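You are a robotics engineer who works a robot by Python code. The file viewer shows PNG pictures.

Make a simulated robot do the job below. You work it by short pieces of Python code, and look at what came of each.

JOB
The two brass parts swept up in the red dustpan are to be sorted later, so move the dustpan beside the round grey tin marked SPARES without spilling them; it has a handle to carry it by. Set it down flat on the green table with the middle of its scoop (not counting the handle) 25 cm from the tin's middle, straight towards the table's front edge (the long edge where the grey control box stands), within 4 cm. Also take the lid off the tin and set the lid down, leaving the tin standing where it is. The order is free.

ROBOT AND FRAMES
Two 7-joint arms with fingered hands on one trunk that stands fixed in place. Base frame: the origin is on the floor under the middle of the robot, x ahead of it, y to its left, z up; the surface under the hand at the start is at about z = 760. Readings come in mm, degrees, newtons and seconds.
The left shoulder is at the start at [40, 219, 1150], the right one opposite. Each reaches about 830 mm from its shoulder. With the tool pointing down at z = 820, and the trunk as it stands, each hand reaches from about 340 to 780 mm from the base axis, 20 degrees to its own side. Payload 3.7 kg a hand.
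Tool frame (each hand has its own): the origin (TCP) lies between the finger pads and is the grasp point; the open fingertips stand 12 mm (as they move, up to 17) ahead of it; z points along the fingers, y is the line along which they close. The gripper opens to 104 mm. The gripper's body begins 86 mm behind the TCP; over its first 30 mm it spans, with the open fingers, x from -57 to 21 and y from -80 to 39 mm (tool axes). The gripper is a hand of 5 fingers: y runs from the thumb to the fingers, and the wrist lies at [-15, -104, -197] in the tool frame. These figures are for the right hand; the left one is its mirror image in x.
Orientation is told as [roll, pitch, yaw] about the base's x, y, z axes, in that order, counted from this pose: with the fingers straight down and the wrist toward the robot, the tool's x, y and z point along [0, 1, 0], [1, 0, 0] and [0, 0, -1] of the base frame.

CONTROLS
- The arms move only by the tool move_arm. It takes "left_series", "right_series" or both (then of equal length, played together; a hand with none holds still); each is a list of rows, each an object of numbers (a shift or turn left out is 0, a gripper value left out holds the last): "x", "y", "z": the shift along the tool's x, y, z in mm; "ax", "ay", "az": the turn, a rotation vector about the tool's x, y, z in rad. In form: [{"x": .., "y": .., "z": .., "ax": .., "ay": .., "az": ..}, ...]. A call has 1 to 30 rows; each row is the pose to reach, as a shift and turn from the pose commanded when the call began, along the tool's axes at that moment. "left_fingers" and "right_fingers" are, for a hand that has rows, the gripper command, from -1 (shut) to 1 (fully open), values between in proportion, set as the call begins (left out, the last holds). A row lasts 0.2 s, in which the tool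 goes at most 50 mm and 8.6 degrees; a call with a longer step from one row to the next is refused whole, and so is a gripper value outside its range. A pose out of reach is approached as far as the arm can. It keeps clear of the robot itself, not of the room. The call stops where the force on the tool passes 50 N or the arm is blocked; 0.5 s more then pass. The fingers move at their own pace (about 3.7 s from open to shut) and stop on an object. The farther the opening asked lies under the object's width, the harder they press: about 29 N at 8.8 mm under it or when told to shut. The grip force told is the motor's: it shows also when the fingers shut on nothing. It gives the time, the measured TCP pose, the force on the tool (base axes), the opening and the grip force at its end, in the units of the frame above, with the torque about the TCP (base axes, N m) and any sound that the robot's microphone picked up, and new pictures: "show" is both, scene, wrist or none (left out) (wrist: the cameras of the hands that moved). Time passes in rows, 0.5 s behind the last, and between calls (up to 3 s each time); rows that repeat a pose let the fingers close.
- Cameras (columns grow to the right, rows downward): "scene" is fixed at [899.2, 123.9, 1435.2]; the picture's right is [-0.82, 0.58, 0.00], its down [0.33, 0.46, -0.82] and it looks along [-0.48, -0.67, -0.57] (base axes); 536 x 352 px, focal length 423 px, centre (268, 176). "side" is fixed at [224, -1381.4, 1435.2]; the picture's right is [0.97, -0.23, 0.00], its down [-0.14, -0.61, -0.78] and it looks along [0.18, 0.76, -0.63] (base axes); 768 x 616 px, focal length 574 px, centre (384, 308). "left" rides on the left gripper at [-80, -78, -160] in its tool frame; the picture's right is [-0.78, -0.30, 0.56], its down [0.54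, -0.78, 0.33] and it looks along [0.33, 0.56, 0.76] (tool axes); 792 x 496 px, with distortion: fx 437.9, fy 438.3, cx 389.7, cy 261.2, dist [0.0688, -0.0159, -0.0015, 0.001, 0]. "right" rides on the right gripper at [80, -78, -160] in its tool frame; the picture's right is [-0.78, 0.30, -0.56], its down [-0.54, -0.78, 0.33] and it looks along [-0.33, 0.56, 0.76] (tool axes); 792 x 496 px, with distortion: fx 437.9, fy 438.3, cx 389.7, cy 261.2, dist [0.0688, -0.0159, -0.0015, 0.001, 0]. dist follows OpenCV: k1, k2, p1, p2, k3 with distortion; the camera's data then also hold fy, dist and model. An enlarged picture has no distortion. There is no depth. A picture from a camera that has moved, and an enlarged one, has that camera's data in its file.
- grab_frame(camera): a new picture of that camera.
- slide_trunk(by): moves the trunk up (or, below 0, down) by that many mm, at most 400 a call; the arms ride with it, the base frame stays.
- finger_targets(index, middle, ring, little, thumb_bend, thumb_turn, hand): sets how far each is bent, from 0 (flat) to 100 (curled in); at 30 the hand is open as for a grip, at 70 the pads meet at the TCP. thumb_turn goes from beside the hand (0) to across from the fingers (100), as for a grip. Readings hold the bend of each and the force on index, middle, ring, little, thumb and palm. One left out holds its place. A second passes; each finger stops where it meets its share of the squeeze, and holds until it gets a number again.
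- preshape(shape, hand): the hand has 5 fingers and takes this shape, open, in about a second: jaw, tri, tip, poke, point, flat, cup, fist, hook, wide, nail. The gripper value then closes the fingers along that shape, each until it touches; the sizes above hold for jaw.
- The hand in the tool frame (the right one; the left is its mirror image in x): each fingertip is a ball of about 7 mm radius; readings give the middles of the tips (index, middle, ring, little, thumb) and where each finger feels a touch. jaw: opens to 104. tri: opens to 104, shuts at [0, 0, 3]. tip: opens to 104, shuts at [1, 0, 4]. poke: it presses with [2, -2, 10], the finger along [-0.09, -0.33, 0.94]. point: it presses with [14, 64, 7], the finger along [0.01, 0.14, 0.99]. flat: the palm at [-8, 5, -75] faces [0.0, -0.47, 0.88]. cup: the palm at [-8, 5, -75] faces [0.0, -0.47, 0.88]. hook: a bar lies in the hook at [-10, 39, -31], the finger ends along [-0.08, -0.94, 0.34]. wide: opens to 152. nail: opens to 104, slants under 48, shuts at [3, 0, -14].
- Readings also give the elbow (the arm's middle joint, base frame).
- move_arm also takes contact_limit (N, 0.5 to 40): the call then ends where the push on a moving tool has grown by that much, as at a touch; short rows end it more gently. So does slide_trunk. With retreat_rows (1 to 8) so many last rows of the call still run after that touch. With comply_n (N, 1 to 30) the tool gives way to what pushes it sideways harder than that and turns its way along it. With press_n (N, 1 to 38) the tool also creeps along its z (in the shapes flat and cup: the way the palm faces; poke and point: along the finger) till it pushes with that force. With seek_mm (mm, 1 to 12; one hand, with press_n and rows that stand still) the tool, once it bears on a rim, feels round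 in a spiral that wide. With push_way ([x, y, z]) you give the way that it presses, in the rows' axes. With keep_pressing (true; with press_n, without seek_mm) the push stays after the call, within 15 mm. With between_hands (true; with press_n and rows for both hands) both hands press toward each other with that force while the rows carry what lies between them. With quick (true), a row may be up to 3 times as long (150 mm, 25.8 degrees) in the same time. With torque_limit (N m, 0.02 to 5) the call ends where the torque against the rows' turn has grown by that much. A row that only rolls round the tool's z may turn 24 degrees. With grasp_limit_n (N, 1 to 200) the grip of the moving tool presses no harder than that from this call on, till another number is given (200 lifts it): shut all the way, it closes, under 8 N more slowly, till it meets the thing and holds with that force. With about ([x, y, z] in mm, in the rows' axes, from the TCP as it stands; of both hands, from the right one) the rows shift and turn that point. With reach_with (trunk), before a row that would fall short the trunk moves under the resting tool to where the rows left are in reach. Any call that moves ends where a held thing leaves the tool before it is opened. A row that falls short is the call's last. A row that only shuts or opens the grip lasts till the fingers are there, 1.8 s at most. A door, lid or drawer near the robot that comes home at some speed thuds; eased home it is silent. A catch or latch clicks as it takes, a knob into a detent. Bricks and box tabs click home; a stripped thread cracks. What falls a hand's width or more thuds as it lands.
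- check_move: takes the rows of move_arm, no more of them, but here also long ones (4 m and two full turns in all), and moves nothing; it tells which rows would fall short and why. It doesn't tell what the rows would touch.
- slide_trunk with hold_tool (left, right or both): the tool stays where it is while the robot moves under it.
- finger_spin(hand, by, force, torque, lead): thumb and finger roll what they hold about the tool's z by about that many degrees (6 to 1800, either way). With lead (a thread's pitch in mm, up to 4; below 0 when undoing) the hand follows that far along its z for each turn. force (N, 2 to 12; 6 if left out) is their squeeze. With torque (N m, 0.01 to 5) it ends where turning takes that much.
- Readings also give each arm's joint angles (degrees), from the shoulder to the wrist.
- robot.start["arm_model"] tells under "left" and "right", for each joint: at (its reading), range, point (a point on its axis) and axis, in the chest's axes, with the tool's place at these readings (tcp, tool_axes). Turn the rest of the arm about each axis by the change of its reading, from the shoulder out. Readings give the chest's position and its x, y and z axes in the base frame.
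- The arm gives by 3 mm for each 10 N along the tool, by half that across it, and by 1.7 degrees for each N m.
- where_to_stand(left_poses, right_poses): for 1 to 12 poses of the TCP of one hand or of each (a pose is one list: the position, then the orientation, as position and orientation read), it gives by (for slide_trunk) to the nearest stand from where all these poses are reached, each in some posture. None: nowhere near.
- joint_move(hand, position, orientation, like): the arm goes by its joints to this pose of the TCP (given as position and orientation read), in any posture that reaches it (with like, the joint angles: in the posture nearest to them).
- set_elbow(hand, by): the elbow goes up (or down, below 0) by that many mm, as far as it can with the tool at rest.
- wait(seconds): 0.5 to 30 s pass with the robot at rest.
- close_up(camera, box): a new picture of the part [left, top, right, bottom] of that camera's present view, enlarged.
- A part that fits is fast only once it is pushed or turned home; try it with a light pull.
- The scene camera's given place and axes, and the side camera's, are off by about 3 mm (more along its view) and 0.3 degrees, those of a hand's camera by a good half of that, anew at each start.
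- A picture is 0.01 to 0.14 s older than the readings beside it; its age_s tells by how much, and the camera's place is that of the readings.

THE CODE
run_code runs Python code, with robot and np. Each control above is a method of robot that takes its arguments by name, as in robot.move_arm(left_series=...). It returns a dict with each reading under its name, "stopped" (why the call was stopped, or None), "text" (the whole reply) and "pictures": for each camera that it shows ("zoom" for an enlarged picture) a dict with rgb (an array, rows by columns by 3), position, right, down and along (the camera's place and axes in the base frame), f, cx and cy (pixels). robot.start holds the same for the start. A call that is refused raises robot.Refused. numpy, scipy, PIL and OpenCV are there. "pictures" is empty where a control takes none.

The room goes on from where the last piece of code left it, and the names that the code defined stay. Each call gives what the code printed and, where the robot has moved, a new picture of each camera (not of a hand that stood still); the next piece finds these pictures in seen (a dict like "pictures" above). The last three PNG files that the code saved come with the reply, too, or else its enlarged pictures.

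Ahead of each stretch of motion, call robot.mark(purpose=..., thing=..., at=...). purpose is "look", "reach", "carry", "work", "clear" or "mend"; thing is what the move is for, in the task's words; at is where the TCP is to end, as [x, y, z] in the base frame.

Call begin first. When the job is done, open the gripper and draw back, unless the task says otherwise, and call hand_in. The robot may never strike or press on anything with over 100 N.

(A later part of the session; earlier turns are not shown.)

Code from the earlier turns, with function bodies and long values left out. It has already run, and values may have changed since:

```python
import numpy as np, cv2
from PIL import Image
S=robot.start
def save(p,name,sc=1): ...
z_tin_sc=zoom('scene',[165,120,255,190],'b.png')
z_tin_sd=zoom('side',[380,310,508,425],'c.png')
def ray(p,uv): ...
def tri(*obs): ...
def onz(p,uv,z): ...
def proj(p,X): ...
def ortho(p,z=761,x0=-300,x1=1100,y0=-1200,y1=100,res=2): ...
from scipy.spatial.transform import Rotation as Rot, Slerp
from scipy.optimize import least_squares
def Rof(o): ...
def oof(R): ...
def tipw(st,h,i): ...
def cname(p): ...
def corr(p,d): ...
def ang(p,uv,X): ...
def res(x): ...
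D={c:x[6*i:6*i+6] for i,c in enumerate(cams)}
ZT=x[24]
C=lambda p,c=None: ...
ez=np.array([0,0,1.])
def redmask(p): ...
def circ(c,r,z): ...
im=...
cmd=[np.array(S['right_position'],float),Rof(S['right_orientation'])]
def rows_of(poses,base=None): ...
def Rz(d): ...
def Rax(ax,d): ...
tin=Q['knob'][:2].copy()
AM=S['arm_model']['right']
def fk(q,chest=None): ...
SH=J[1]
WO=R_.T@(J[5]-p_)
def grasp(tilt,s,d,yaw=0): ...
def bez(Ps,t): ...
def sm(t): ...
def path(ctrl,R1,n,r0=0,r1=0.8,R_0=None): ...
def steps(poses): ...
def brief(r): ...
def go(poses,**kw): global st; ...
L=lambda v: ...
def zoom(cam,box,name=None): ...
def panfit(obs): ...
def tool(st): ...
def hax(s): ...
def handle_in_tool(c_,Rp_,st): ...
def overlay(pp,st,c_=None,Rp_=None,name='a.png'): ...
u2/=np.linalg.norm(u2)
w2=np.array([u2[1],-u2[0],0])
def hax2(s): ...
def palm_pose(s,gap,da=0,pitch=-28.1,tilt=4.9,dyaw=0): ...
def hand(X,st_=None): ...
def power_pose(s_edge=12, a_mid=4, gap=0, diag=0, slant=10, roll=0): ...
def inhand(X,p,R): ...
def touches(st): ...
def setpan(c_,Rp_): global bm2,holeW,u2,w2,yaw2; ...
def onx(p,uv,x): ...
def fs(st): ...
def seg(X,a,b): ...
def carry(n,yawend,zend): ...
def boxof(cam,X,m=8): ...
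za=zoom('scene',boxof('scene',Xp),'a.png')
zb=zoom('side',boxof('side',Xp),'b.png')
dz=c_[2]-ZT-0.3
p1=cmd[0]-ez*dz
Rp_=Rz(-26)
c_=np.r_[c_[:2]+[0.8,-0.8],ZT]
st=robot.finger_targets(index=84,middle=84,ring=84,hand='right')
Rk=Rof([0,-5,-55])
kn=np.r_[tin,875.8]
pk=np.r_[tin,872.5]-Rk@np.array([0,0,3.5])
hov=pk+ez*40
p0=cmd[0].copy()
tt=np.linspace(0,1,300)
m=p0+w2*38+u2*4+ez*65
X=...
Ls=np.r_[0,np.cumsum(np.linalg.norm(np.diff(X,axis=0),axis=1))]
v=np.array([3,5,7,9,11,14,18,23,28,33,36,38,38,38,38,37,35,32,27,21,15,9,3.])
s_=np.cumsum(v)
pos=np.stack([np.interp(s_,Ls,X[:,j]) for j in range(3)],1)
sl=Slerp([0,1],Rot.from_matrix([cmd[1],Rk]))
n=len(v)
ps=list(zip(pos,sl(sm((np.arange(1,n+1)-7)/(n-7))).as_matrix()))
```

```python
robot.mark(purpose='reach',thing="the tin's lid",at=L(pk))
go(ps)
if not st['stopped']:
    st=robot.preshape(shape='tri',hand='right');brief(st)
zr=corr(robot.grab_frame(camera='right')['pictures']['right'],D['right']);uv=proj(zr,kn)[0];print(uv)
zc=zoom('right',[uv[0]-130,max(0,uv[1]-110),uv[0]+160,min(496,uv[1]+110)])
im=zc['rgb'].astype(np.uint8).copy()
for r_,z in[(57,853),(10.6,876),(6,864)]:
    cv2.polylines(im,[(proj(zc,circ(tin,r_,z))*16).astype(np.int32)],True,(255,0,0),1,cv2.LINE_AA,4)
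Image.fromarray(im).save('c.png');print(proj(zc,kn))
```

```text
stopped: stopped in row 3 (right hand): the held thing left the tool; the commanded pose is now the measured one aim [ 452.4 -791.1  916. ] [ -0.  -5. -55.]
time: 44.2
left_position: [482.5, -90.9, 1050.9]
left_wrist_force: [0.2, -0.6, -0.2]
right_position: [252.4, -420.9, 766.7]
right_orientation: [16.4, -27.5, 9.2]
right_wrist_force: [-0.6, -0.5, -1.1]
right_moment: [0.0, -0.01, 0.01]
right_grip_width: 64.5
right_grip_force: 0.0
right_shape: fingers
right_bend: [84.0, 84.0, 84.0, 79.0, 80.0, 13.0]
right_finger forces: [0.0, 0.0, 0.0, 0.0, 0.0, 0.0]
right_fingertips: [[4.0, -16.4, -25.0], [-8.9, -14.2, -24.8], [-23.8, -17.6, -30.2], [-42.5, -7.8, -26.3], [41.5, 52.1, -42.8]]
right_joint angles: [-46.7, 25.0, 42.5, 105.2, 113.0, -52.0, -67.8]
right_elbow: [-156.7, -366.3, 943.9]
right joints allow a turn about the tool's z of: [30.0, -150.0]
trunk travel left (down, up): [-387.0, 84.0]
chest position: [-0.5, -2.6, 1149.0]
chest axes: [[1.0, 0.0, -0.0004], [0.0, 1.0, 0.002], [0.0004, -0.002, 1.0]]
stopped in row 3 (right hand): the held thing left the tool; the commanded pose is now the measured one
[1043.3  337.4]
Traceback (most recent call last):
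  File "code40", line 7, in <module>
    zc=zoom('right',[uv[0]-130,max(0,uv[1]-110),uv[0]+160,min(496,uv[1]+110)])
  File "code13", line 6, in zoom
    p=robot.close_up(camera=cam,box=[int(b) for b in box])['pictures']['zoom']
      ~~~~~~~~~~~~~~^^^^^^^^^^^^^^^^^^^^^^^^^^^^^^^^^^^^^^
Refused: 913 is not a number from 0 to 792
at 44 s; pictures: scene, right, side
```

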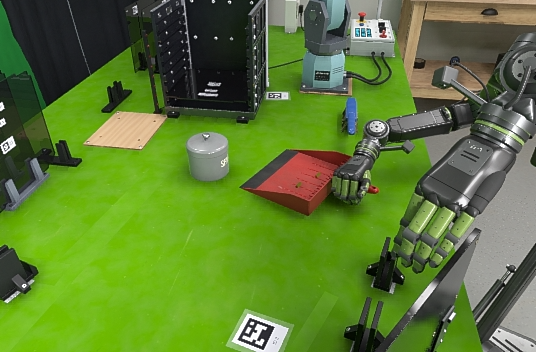

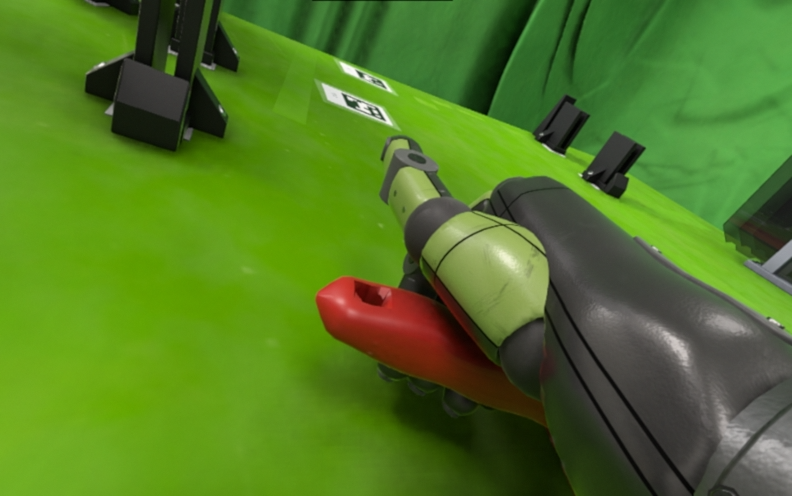

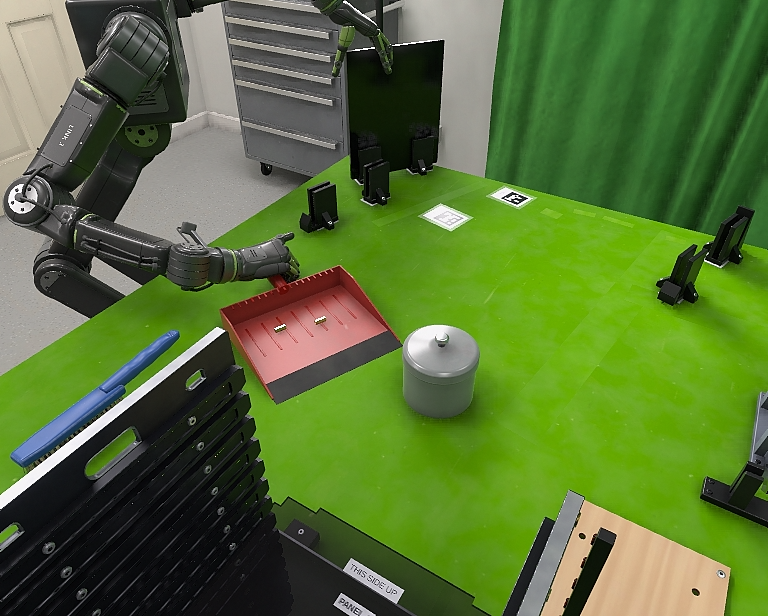

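```python
robot.mark(purpose='reach',thing="the tin's lid",at=L(pk))
go(ps[2:])
assert not st['stopped']
st=robot.preshape(shape='tri',hand='right');brief(st)
zr=corr(robot.grab_frame(camera='right')['pictures']['right'],D['right']);uv=proj(zr,kn)[0];print(uv)
zc=zoom('right',[uv[0]-130,max(0,uv[1]-110),uv[0]+160,min(496,uv[1]+110)])
im=zc['rgb'].astype(np.uint8).copy()
for r_,z in[(57,853),(10.6,876),(6,864)]:
    cv2.polylines(im,[(proj(zc,circ(tin,r_,z))*16).astype(np.int32)],True,(255,0,0),1,cv2.LINE_AA,4)
Image.fromarray(im).save('c.png');print(proj(zc,kn))
```

```text
stopped: None aim [ 452.4 -791.1  916. ] [ -0.  -5. -55.]
time: 49.6
left_position: [483.0, -91.1, 1050.7]
left_wrist_force: [-0.1, -0.5, -0.4]
right_position: [452.0, -791.7, 916.8]
right_orientation: [0.2, -5.0, -54.9]
right_wrist_force: [-0.2, 0.3, 0.0]
right_moment: [0.04, 0.01, -0.02]
right_grip_width: 64.5
right_grip_force: 0.0
right_shape: fingers
right_bend: [84.0, 84.0, 84.0, 79.0, 80.0, 13.0]
right_finger forces: [0.1, 0.1, 0.0, 0.0, 0.1, 0.1]
right_fingertips: [[4.0, -16.4, -25.0], [-8.8, -12.7, -25.4], [-24.0, -15.0, -29.9], [-42.5, -7.8, -26.3], [41.5, 52.1, -42.8]]
right_joint angles: [-62.5, 110.6, 23.8, 43.6, 105.6, -32.1, 31.6]
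right_elbow: [155.6, -513.0, 1193.1]
right joints allow a turn about the tool's z of: [20.0, -10.0]
trunk travel left (down, up): [-387.0, 84.0]
chest position: [1.3, -3.9, 1149.0]
chest axes: [[1.0, 0.0, -0.0019], [0.0, 1.0, 0.0031], [0.0019, -0.0031, 1.0]]
time: 50.5
left_position: [482.8, -89.3, 1052.3]
left_wrist_force: [-0.5, -0.3, -0.2]
right_position: [452.3, -791.5, 916.6]
right_orientation: [0.2, -4.9, -54.9]
right_wrist_force: [-0.3, 0.0, 0.1]
right_moment: [0.01, 0.02, 0.02]
right_grip_width: 93.8
right_grip_force: 0.0
right_shape: tri
right_bend: [34.0, 36.0, 94.0, 95.0, 32.0, 90.0]
right_finger forces: [0.0, 0.0, 0.1, 0.1, 0.1, 0.0]
right_fingertips: [[7.5, 53.8, 4.5], [-8.9, 50.5, 5.0], [-25.4, -8.3, -52.1], [-36.4, -9.7, -58.8], [4.3, -54.1, 3.6]]
right_joint angles: [-62.6, 110.7, 23.9, 43.6, 105.7, -32.1, 31.6]
right_elbow: [158.1, -513.2, 1189.0]
trunk travel left (down, up): [-387.0, 84.0]
chest position: [1.5, -3.9, 1149.0]
chest axes: [[1.0, 0.0, -0.002], [0.0, 1.0, 0.0031], [0.002, -0.0031, 1.0]]
[339.8 359.2]
[[362.4 251.6]]
at 51 s; pictures: scene, right, side, c.png
```

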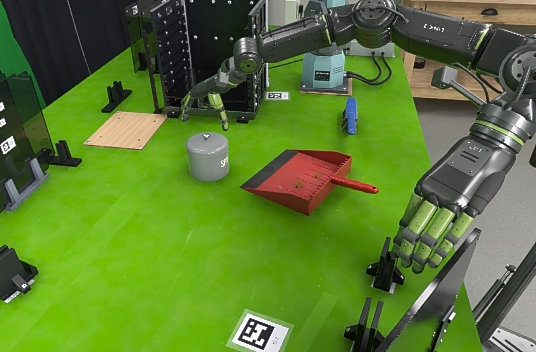

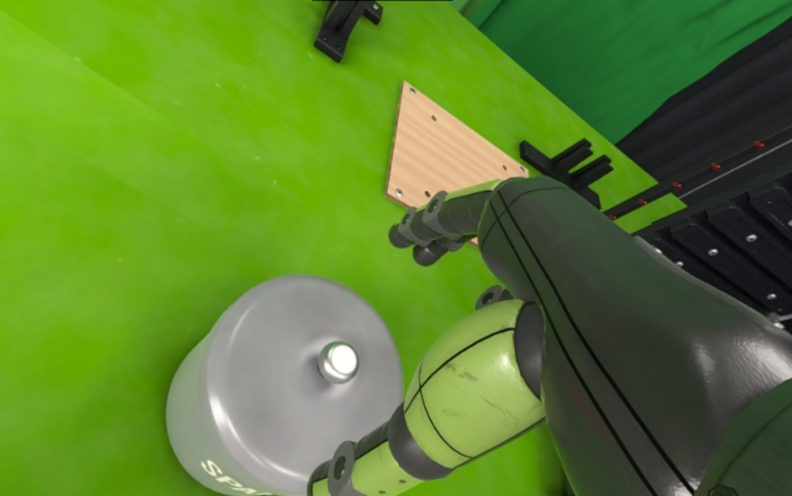

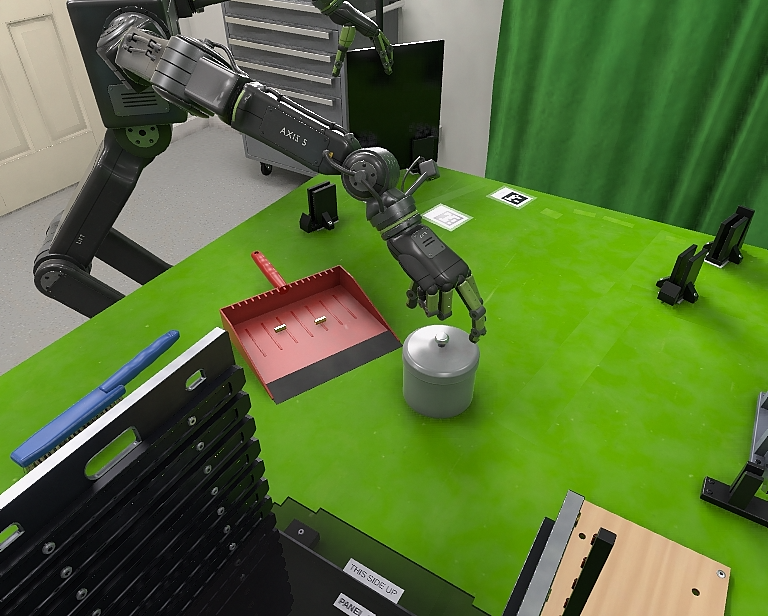

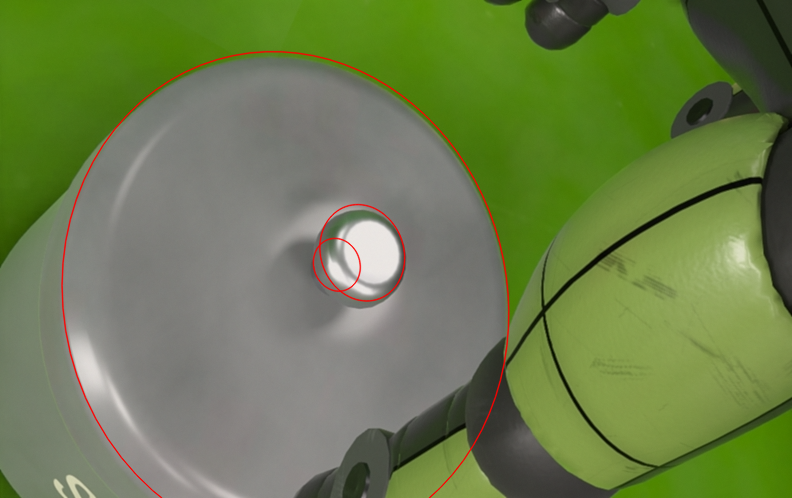

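```python
print(tri((zc,(360,258)),(C(z_tin_sd),(373,152)),(C(z_tin_sc),(248,78))),ang(zc,(360,258),kn))
r=robot.close_up(camera='side',box=[385,265,513,368]);print([k for k in r.keys()]);z1=corr(r['pictures']['zoom'],D['side'])
if 'right_fingertips' in r: st=r;print(st['right_fingertips'])
z2=zoom('scene',[163,95,253,155])
overlay(z1,st,name='a.png');overlay(z2,st,name='b.png')
```

```text
(array([ 452.4, -790.9,  875.5]), array([0.9, 0.3, 0.7])) [ 0.9 -1.   0.6]
['stopped', 'text', '5.98 times; it has an f, cx and cy of its own', 'pictures']
at 53 s; pictures: a.png, b.png
```

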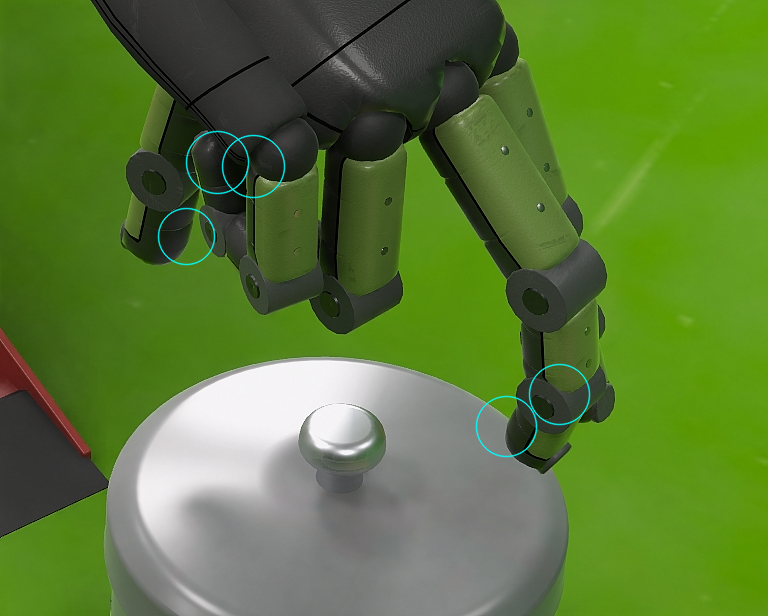

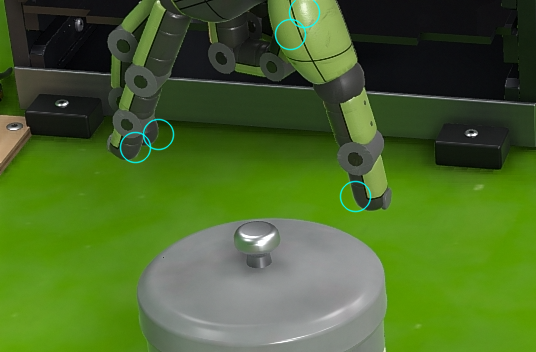

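```python
pk=pk+np.array([-0.3,0.9,0.0])
robot.mark(purpose='reach',thing="the tin's lid",at=L(pk))
go(path([cmd[0],pk],Rk,11),right_fingers=-0.25,contact_limit=3)
print([tipw(st,'right',i) for i in(0,1,4)])
z1=zoom('side',[385,275,513,378]);z2=zoom('scene',[163,100,253,160]);zc=zoom('right',[280,220,500,420])
overlay(z1,st,name='a.png');overlay(z2,st,name='b.png');overlay(zc,st,name='c.png');print(proj(zc,kn))
```

```text
stopped: None aim [ 452.1 -790.2  876. ] [ -0.  -5. -55.]
time: 56.3
left_position: [482.7, -89.4, 1052.5]
left_wrist_force: [-0.7, -0.3, -0.7]
right_position: [452.3, -791.4, 885.6]
right_orientation: [0.0, -5.5, -55.3]
right_wrist_force: [0.2, -0.2, -0.2]
right_moment: [0.02, 0.02, -0.03]
right_grip_width: 38.6
right_grip_force: 0.0
right_shape: tri
right_bend: [55.0, 55.0, 95.0, 96.0, 55.0, 100.0]
right_finger forces: [0.0, 0.0, 0.0, 0.0, 0.1, 0.0]
right_fingertips: [[9.2, 25.8, 3.1], [-9.1, 27.4, 3.6], [-24.4, -7.6, -55.8], [-35.9, -8.6, -61.9], [0.5, -26.4, 2.8]]
right_joint angles: [-65.2, 118.7, 1.2, 43.1, 135.7, -20.8, 24.2]
right_elbow: [185.9, -496.3, 1195.5]
right hand out of reach, approached as far as the arm can: row 9 (row 9: joint 1 at its end (1 is at the shoulder); short by 6.0 mm and 0.0 degrees)
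right joints allow a turn about the tool's z of: [10.0, 0.0]
trunk travel left (down, up): [-387.0, 84.0]
chest position: [1.5, -3.8, 1148.8]
chest axes: [[1.0, 0.0, -0.002], [0.0, 1.0, 0.0031], [0.002, -0.0031, 1.0]]
[array([ 474.7, -807.5,  885. ]), array([ 460.5, -819.3,  884.6]), array([ 437.9, -769.7,  880.3])]
[[360.5 305.2]]
at 56 s; pictures: scene, right, side, a.png, b.png, c.png
```

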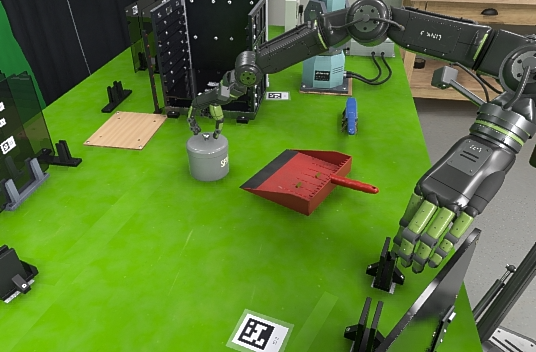

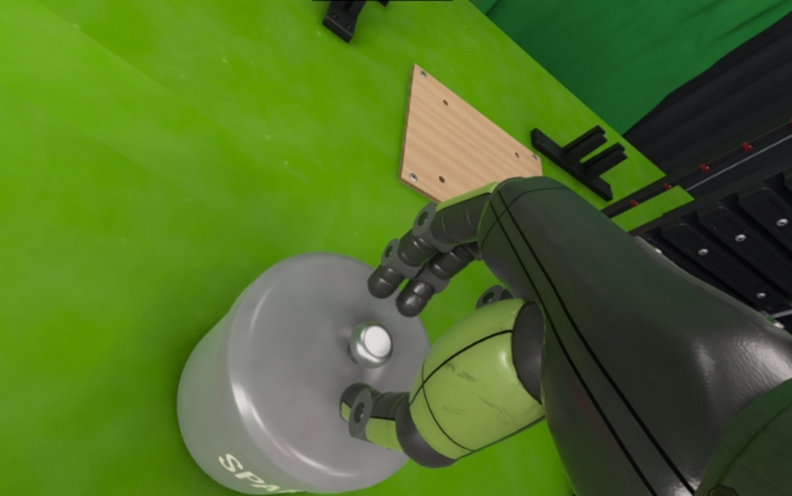

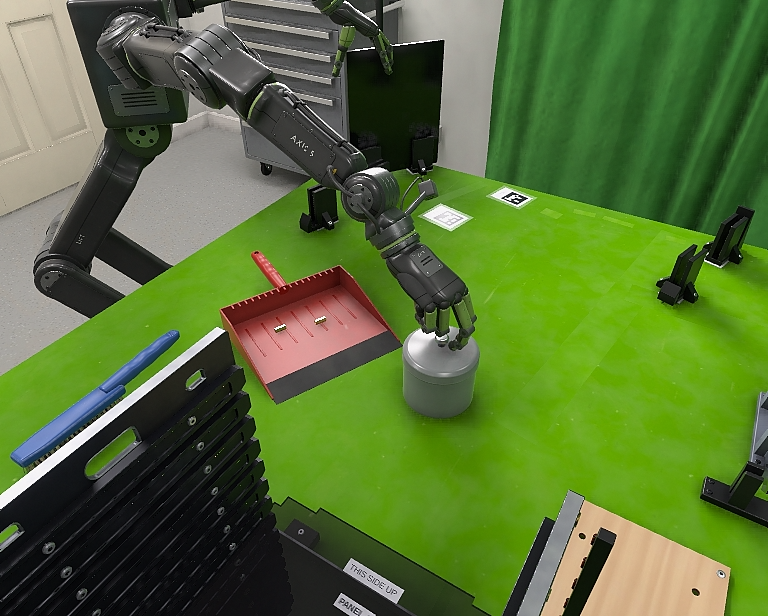

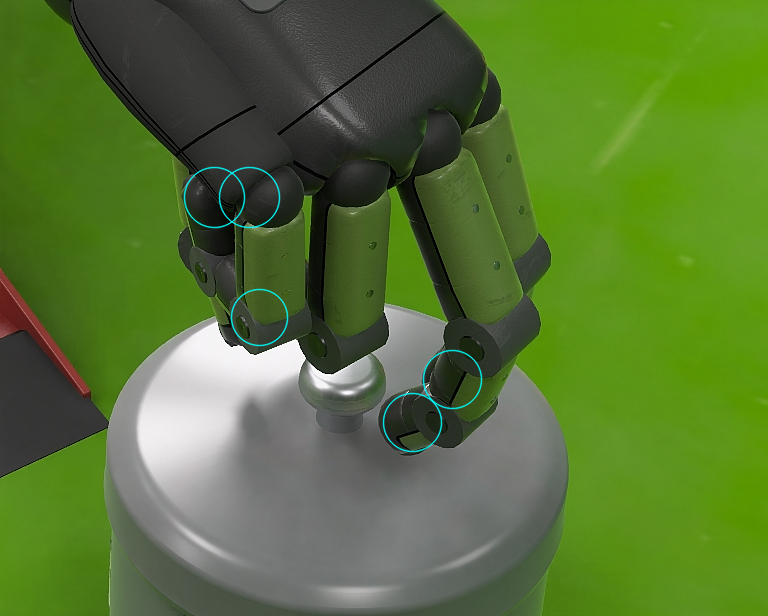

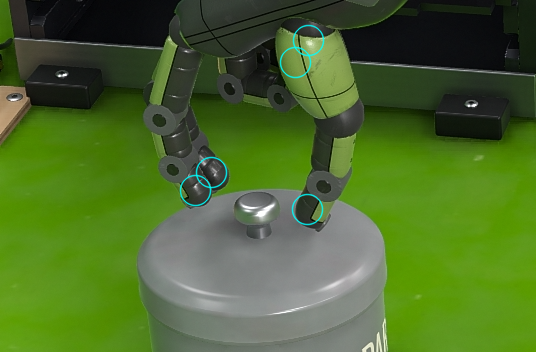

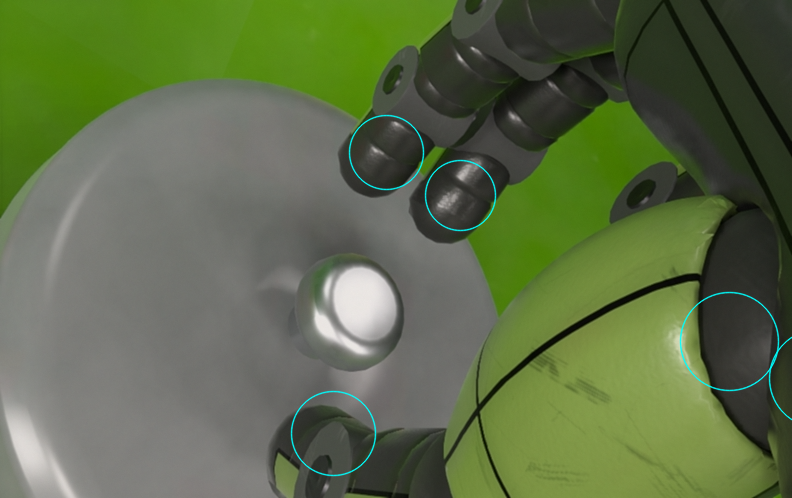

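```python
cmd[:]=list(tool(st))
q0=np.array(st['right_joint angles'],float);rng=np.array(AM['range'],float)
print(fk(q0)[0],cmd[0])
def ik(p,R,dz=0,q1=None,qi=None):
    ch=np.array(S['chest position'])+[0,0,dz];qi=q0 if qi is None else qi
    def f(q):
        a,B,_=fk(q,ch);r=np.r_[a-p,200*Rot.from_matrix(B.T@R).as_rotvec()]
        return np.r_[r,0.02*(q[0]-(-35 if q1 is None else q1))]
    o=least_squares(f,np.clip(qi,rng[:,0]+1.1,rng[:,1]-1.1),bounds=(rng[:,0]+1,rng[:,1]-1),max_nfev=60)
    return o.x,round(float(np.linalg.norm(o.fun[:6])),1)
for dz in(0,-50,-100):
    for pt,yw in((-5,-55),(-10,-55),(-5,-45),(-10,-45),(-10,-35)):
        print('knob',dz,pt,yw,*ik(np.r_[tin,875],Rof([0,pt,yw]),dz))
for dz in(0,-100):
    for xy in((580,-660),(530,-620),(500,-520),(450,-420),(320,-880),(590,-780)):
        for yw in(-55,-20,10):
            print('lid',dz,xy,yw,*ik(np.r_[xy,798],Rof([0,-9,yw]),dz))
```

```text
[ 449.3 -787.5  889.4] [ 452.3 -791.4  885.6]
knob 0 -5 -55 [-65.  118.4   0.   45.5 133.2 -17.7  27.3] 10.8
knob 0 -10 -55 [-65.  118.    0.   48.1 116.9 -12.8  43.1] 3.3
knob 0 -5 -45 [-65.  116.5   0.   43.9 159.2 -16.9  -6.8] 12.4
knob 0 -10 -45 [-65.  115.7   0.   46.1 161.2 -10.9  -9.2] 4.7
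knob 0 -10 -35 [-65.  109.5  11.4  45.1 163.  -15.1 -29.1] 11.4
knob -50 -5 -55 [-60.5 119.2   0.   40.8 138.2 -26.3  19.5] 0.0
knob -50 -10 -55 [-53.9 116.2   0.   49.5 112.1 -20.3  40. ] 0.0
knob -50 -5 -45 [-62.1 117.8   0.1  37.3 159.5 -26.9  -8.3] 0.0
knob -50 -10 -45 [-54.1 114.2   0.   46.6 140.9 -18.    3.6] 0.0
knob -50 -10 -35 [-58.9 111.3   7.4  40.4 163.  -23.6 -28.6] 0.0
knob -100 -5 -55 [-51.  118.8   0.   41.5 130.2 -32.7  21.2] 0.0
knob -100 -10 -55 [-43.4 115.3   0.   50.6 107.6 -27.7  37.6] 0.0
knob -100 -5 -45 [-52.1 117.3   0.   38.1 147.3 -32.6  -2.6] 0.0
knob -100 -10 -45 [-42.9 113.2   0.   47.8 127.2 -25.2  10. ] 0.0
knob -100 -10 -35 [-46.6 112.8   0.   41.7 155.7 -28.  -22.6] 0.0
lid 0 (580, -660) -55 [-65.  132.5  -0.   68.6  55.8 -18.6 119.8] 69.0
lid 0 (580, -660) -20 [-65.  126.5   0.   65.1 112.8   5.7  31.5] 67.3
lid 0 (580, -660) 10 [-65.  115.9  17.9  63.3 163.  -12.2 -57.6] 97.2
lid 0 (530, -620) -55 [-65.  132.9  -0.   75.6  49.  -24.  128. ] 28.2
lid 0 (530, -620) -20 [-65.  124.5   0.   70.5 123.9   7.9  18.4] 23.3
lid 0 (530, -620) 10 [-65.  110.4  20.8  67.8 163.  -14.6 -62.7] 57.2
lid 0 (500, -520) -55 [-65.  142.7  -0.   91.3  43.6 -37.3 146. ] 1.2
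lid 0 (500, -520) -20 [-61.  131.8  -5.1  90.1 163.   21.8 -14.2] 0.0
lid 0 (500, -520) 10 [-65.  108.4  22.   81.1 163.   -7.9 -63.2] 15.3
lid 0 (450, -420) -55 [-63.7 146.    6.7 111.1  41.1 -55.9 156.6] 0.0
lid 0 (450, -420) -20 [-59.5 146.  -13.6 112.3 163.   42.3  -1.5] 11.0
lid 0 (450, -420) 10 [-52.5 116.    0.  103.9 136.1  15.  -28.8] 0.0
lid 0 (320, -880) -55 [-65.   99.8   0.3  47.  163.   -3.4 -17.3] 37.2
lid 0 (320, -880) -20 [ 33.2  71.1 -43.9   7.5 144.1 -43.1 -76.2] 42.7
lid 0 (320, -880) 10 [-65.   95.9  -0.   36.6  27.9  43.   68.9] 101.7
lid 0 (590, -780) -55 [-65.  124.7  -0.   58.6  56.9 -12.1 110.4] 122.0
lid 0 (590, -780) -20 [-65.  120.8  -0.   55.8  75.2   6.6  64.5] 127.0
lid 0 (590, -780) 10 [-65.  118.9  -0.   52.3  48.2  21.3  68.5] 149.7
lid -100 (580, -660) -55 [-65.  137.6   0.   55.7  99.5 -21.8  77.9] 10.2
lid -100 (580, -660) -20 [-65.  124.7  11.6  51.8 163.  -14.2 -25.4] 14.1
lid -100 (580, -660) 10 [-65.  115.8  26.8  51.  163.  -28.9 -60.3] 52.1
lid -100 (530, -620) -55 [-53.3 132.8  -0.   75.8  70.2 -29.4 101.9] 0.0
lid -100 (530, -620) -20 [-49.6 118.4   4.6  70.8 120.8  -9.1  10.4] 0.0
lid -100 (530, -620) 10 [-65.  110.4  30.6  54.7 163.  -34.5 -64.4] 10.0
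lid -100 (500, -520) -55 [-45.6 136.9  -0.   98.8  55.9 -42.6 124.1] 0.0
lid -100 (500, -520) -20 [-40.8 138.6 -18.   97.7 163.   14.1 -10.2] 0.0
lid -100 (500, -520) 10 [-40.  103.7  13.4  84.3 130.7 -21.  -33.6] 0.0
lid -100 (450, -420) -55 [-42.9 146.    1.8 119.1  52.5 -53.7 143.8] 0.0
lid -100 (450, -420) -20 [-31.9 132.3 -10.5 121.2  16.6 -33.9 130.8] 0.0
lid -100 (450, -420) 10 [-35.   84.2  24.5 111.7  70.3 -36.9  15.6] 0.0
lid -100 (320, -880) -55 [-58.5 102.5   0.1  33.  159.1 -23.  -16.2] 0.0
lid -100 (320, -880) -20 [ 48.9  75.8 -14.9   7.6  95.5 -55.  -66.6] 27.8
lid -100 (320, -880) 10 [ 48.1  77.2 -16.6   7.5 102.9 -67.6 -91.4] 72.6
lid -100 (590, -780) -55 [-65.  128.6   0.   47.8 103.8 -14.   65.1] 71.5
lid -100 (590, -780) -20 [-65.  120.2  11.4  45.3 163.  -12.4 -30.2] 82.2
lid -100 (590, -780) 10 [-65.  113.9  25.   43.8 163.  -26.5 -63.7] 116.9
at 56 s; pictures: none, as the robot has not moved
```

```python
print(ik(np.r_[540,-590,798],Rof([0,-5,-35]),-110))
robot.mark(purpose='reach',thing="the tin's lid",at=L(pk))
st=robot.slide_trunk(by=-110,hold_tool='both');print(st['text'])
cmd[:]=list(tool(st))
pl=np.array([540,-590,799.]);Rl=Rof([0,-5,-35])
print(robot.check_move(right_series=rows_of([(pk,Rk),(pk+ez*45,Rk),((pk+pl)/2+ez*75,Rof([0,-5,-45])),(pl+ez*50,Rl),(pl-ez*4,Rl)]))['text'])
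z2=zoom('scene',[163,100,253,160]);zc=zoom('right',[280,220,500,420])
overlay(z2,st,name='b.png');overlay(zc,st,name='c.png');print(proj(zc,kn))
```

```text
(array([-48.9, 129.6,   0. ,  76. ,  86.5, -17.6,  67.5]), 0.0)
time: 58.6
left_position: [482.6, -90.6, 1052.4]
left_orientation: [0.1, 0.1, 0.2]
left_wrist_force: [0.2, 0.2, -0.3]
left_moment: [0.02, 0.01, 0.01]
left_grip_width: 103.6
left_grip_force: 0.0
left_shape: jaw
left_bend: [30.0, 30.0, 30.0, 30.0, 30.0, 97.0]
left_finger forces: [0.1, 0.0, 0.0, 0.0, 0.1, 0.0]
left_fingertips: [[-6.4, 57.9, 2.9], [11.5, 58.6, 3.9], [27.9, 59.8, 0.3], [43.2, 56.7, -19.7], [0.3, -59.8, 2.7]]
left_joint angles: [109.8, 0.2, -73.8, 79.9, 69.9, -102.1, 75.1]
left_elbow: [336.2, 202.1, 1156.6]
right_position: [451.2, -790.4, 886.4]
right_orientation: [0.0, -5.5, -55.3]
right_wrist_force: [-0.5, -0.9, -0.8]
right_moment: [-0.04, 0.02, -0.01]
right_grip_width: 38.6
right_grip_force: 0.0
right_shape: tri
right_bend: [55.0, 55.0, 95.0, 96.0, 55.0, 100.0]
right_finger forces: [0.1, 0.0, 0.0, 0.1, 0.0, 0.0]
right_fingertips: [[9.2, 25.8, 3.1], [-9.1, 27.4, 3.6], [-24.4, -7.6, -55.8], [-35.9, -8.6, -61.9], [0.5, -26.4, 2.8]]
right_joint angles: [-43.4, 121.2, -8.4, 45.5, 131.8, -32.4, 22.4]
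right_elbow: [166.8, -492.9, 1143.0]
trunk travel left (down, up): [-277.0, 194.0]
chest position: [2.2, -2.3, 1038.3]
chest axes: [[1.0, 0.0, -0.0014], [0.0, 1.0, 0.0031], [0.0014, -0.0031, 1.0]]
every row is in reach
right fingertips at the last pose, as now bent (base frame): [[566.0, -598.0, 792.0], [557.0, -613.0, 792.0], [516.0, -604.0, 849.0], [508.0, -612.0, 855.0], [518.0, -575.0, 788.0]]
[[351.7 304.2]]
at 59 s; pictures: scene, side, b.png, c.png
```

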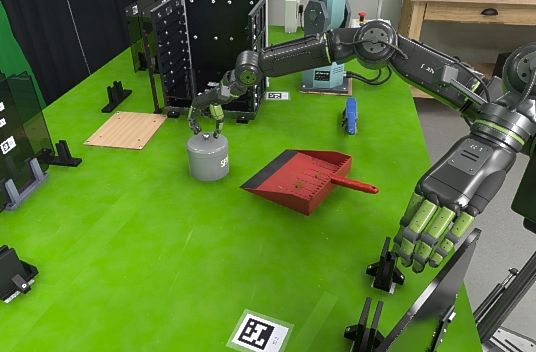

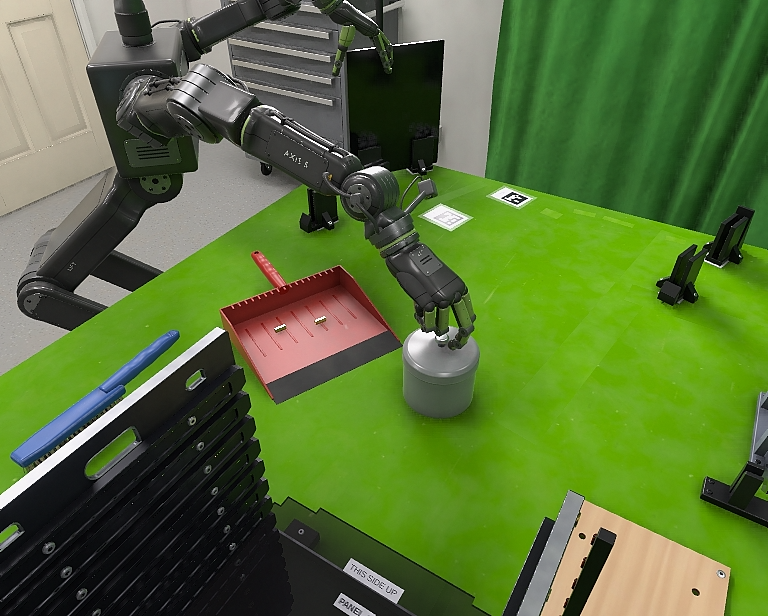

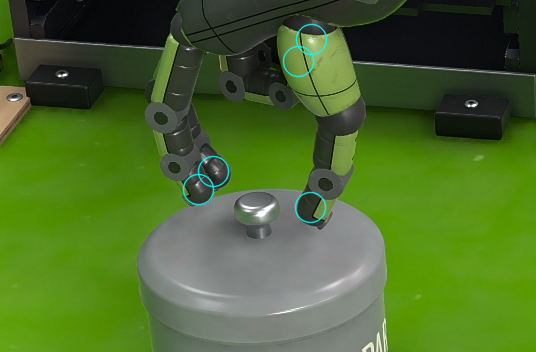

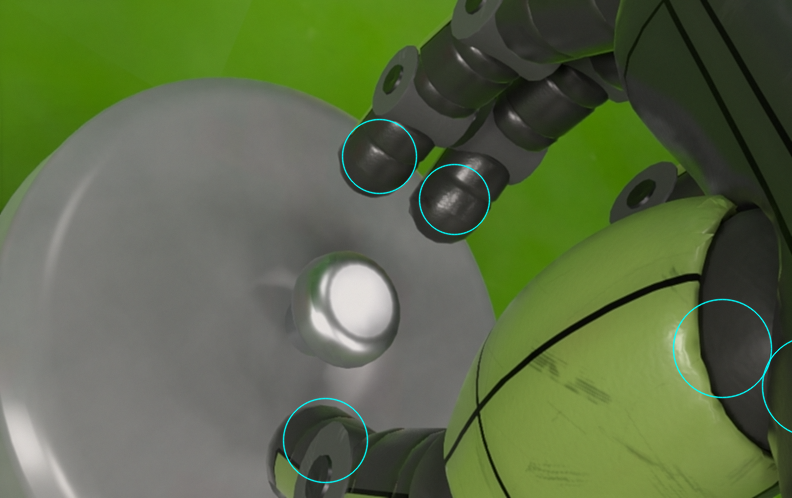

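```python
Rk=Rof([0,-2.5,-55]);pk=np.r_[452.4,-791.0,872.6]-Rk@np.array([0,0,3.5])
ps=path([cmd[0],pk],Rk,4,0,1)
ck=robot.check_move(right_series=rows_of(ps+[(pk+ez*40,Rk)]))['text'];print(ck);assert ck.startswith('every')
robot.mark(purpose='reach',thing="the tin's lid",at=L(pk))
go(ps,contact_limit=3)
if np.linalg.norm(np.array(st['right_position'])-pk)<3:
    go([(cmd[0].copy(),cmd[1])]*2,right_fingers=-1,grasp_limit_n=16)
print([tipw(st,'right',i) for i in(0,1,4)])
z2=zoom('scene',[163,110,253,185],'b.png');zc=zoom('right',[280,220,500,420],'c.png')
```

```text
every row is in reach
right fingertips at the last pose, as now bent (base frame): [[475.0, -808.0, 912.0], [461.0, -819.0, 912.0], [427.0, -798.0, 970.0], [417.0, -803.0, 976.0], [437.0, -769.0, 911.0]]
stopped: None aim [ 452.3 -790.9  876.1] [  0.   -2.5 -55. ]
time: 60.3
left_position: [483.9, -90.3, 1051.2]
left_wrist_force: [0.2, 0.3, -0.3]
right_position: [453.3, -789.5, 874.8]
right_orientation: [-0.2, -2.3, -54.8]
right_wrist_force: [-1.1, 0.7, -0.2]
right_moment: [0.0, -0.02, 0.0]
right_grip_width: 38.6
right_grip_force: 0.1
right_shape: tri
right_bend: [55.0, 55.0, 95.0, 96.0, 55.0, 100.0]
right_finger forces: [0.0, 0.1, 0.1, 0.0, 0.4, 0.0]
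right_fingertips: [[9.2, 25.8, 3.1], [-9.1, 27.4, 3.6], [-24.4, -7.6, -55.8], [-35.9, -8.6, -61.9], [0.5, -26.4, 2.8]]
right_touch: [-, -, -, -, [-1.6, -29.2, 10.3]]
right_joint angles: [-51.2, 120.2, -0.3, 38.0, 135.7, -37.9, 16.4]
right_elbow: [176.0, -494.8, 1124.8]
right joints allow a turn about the tool's z of: [30.0, -20.0]
trunk travel left (down, up): [-277.0, 194.0]
chest position: [2.3, -2.3, 1038.3]
chest axes: [[1.0, 0.0, -0.0016], [0.0, 1.0, 0.0031], [0.0016, -0.0031, 1.0]]
stopped: None aim [ 452.3 -790.9  876.1] [  0.   -2.5 -55. ]
time: 63.4
left_position: [483.9, -90.0, 1051.2]
left_wrist_force: [1.0, -0.6, -0.7]
right_position: [453.2, -790.8, 875.5]
right_orientation: [-0.1, -2.2, -54.8]
right_wrist_force: [0.1, 1.5, 2.5]
right_mean force: [-0.33, 0.84, 2.41]
right_moment: [0.16, 0.03, -0.01]
right_grip_width: 10.7
right_grip_force: 16.2
right_shape: tri
right_bend: [64.0, 61.0, 100.0, 100.0, 69.0, 100.0]
right_finger forces: [8.1, 7.7, 0.0, 0.0, 23.8, 0.1]
right_fingertips: [[8.8, 13.8, 4.1], [-8.9, 18.5, 4.2], [-23.6, -6.4, -63.2], [-36.1, -8.2, -67.7], [-0.6, -7.7, 2.8]]
right_touch: [[6.9, 13.1, 2.5], [-8.3, 16.4, 0.7], -, -, [-0.3, -7.6, 5.0]]
right_joint angles: [-51.4, 120.1, 0.0, 37.7, 135.9, -38.3, 16.0]
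right_elbow: [176.0, -494.8, 1124.8]
right joints allow a turn about the tool's z of: [30.0, -20.0]
trunk travel left (down, up): [-277.0, 194.0]
chest position: [2.1, -1.8, 1038.3]
chest axes: [[1.0, 0.0001, -0.0013], [-0.0001, 1.0, 0.0025], [0.0013, -0.0025, 1.0]]
heard: pop
[array([ 468.4, -797.1,  871.9]), array([ 456.7, -811.2,  872. ]), array([ 448.3, -784.9,  872.4])]
at 63 s; pictures: scene, right, side, b.png, c.png
```

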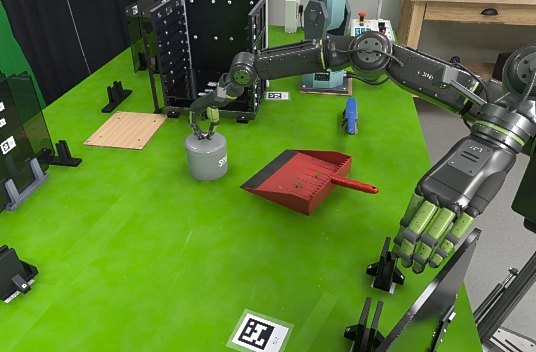

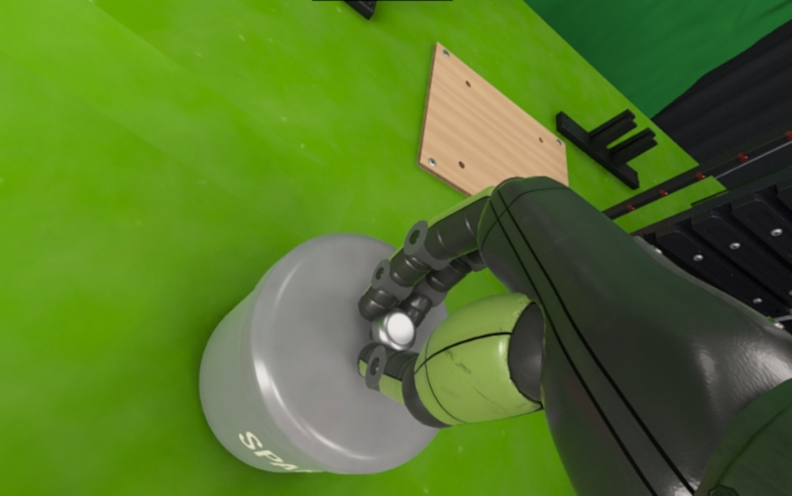

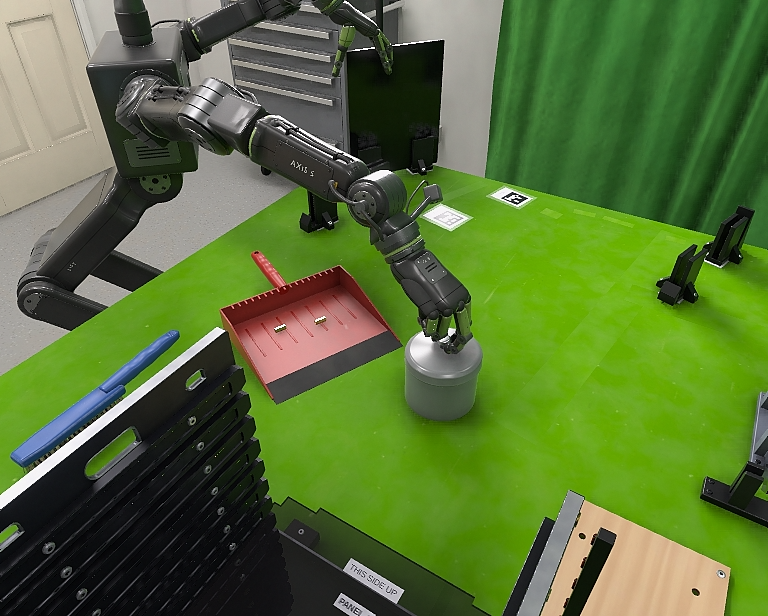

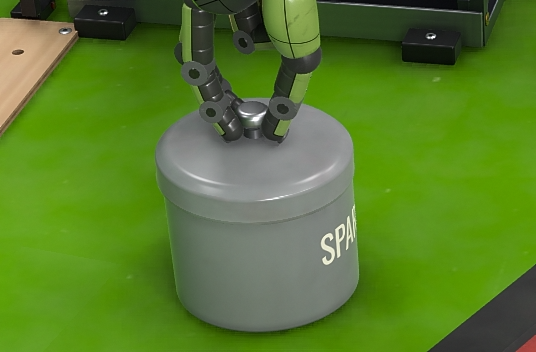

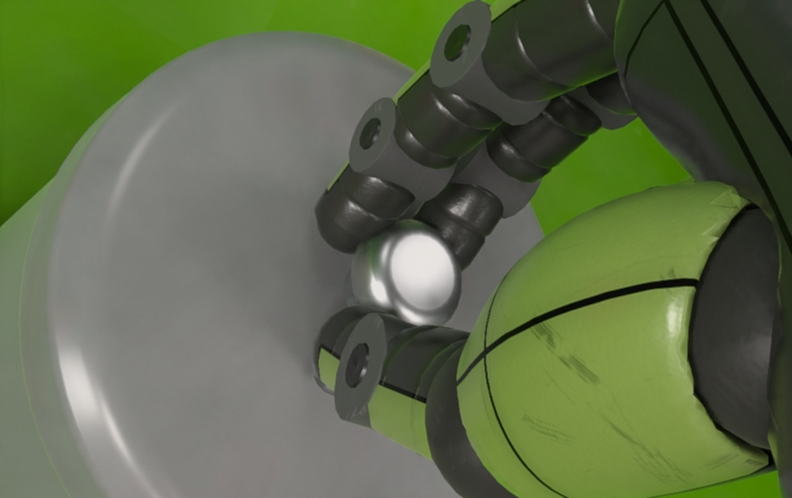

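```python
robot.mark(purpose='carry',thing="the tin's lid",at=L(pl))
p0=cmd[0].copy()
go([(p0+ez*h,cmd[1]) for h in(1.5,4,7.5,12,17,22,27,31,33)],contact_limit=8)
z2=zoom('scene',[160,100,255,190],'a.png');z1=zoom('side',[375,290,513,430],'b.png');zc=zoom('right',[280,220,500,420],'c.png')
```

```text
stopped: None aim [ 452.3 -790.9  909.1] [  0.   -2.5 -55. ]
time: 65.7
left_position: [483.9, -90.3, 1051.2]
left_wrist_force: [-0.5, -0.4, 0.2]
right_position: [453.2, -791.8, 908.5]
right_orientation: [-0.1, -2.4, -54.7]
right_wrist_force: [-0.4, 0.4, -0.3]
right_moment: [0.02, -0.02, -0.01]
right_grip_width: 10.6
right_grip_force: 16.4
right_shape: tri
right_bend: [64.0, 61.0, 100.0, 100.0, 69.0, 100.0]
right_finger forces: [14.3, 10.8, 0.1, 0.0, 16.6, 0.1]
right_fingertips: [[8.8, 13.8, 4.1], [-9.4, 18.1, 3.4], [-25.0, -4.6, -66.2], [-37.3, -5.3, -71.2], [-0.4, -8.5, 3.1]]
right_touch: [[6.3, 14.4, 5.2], [-9.1, 15.8, 2.5], -, -, [-1.8, -5.6, 1.7]]
right_joint angles: [-47.9, 121.1, -0.1, 36.0, 134.6, -42.3, 15.2]
right_elbow: [175.9, -492.6, 1131.3]
right joints allow a turn about the tool's z of: [30.0, -20.0]
trunk travel left (down, up): [-277.0, 194.0]
chest position: [2.3, -2.4, 1038.3]
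chest axes: [[1.0, 0.0, -0.0016], [0.0, 1.0, 0.0031], [0.0016, -0.0031, 1.0]]
at 66 s; pictures: scene, right, side, a.png, b.png, c.png
```

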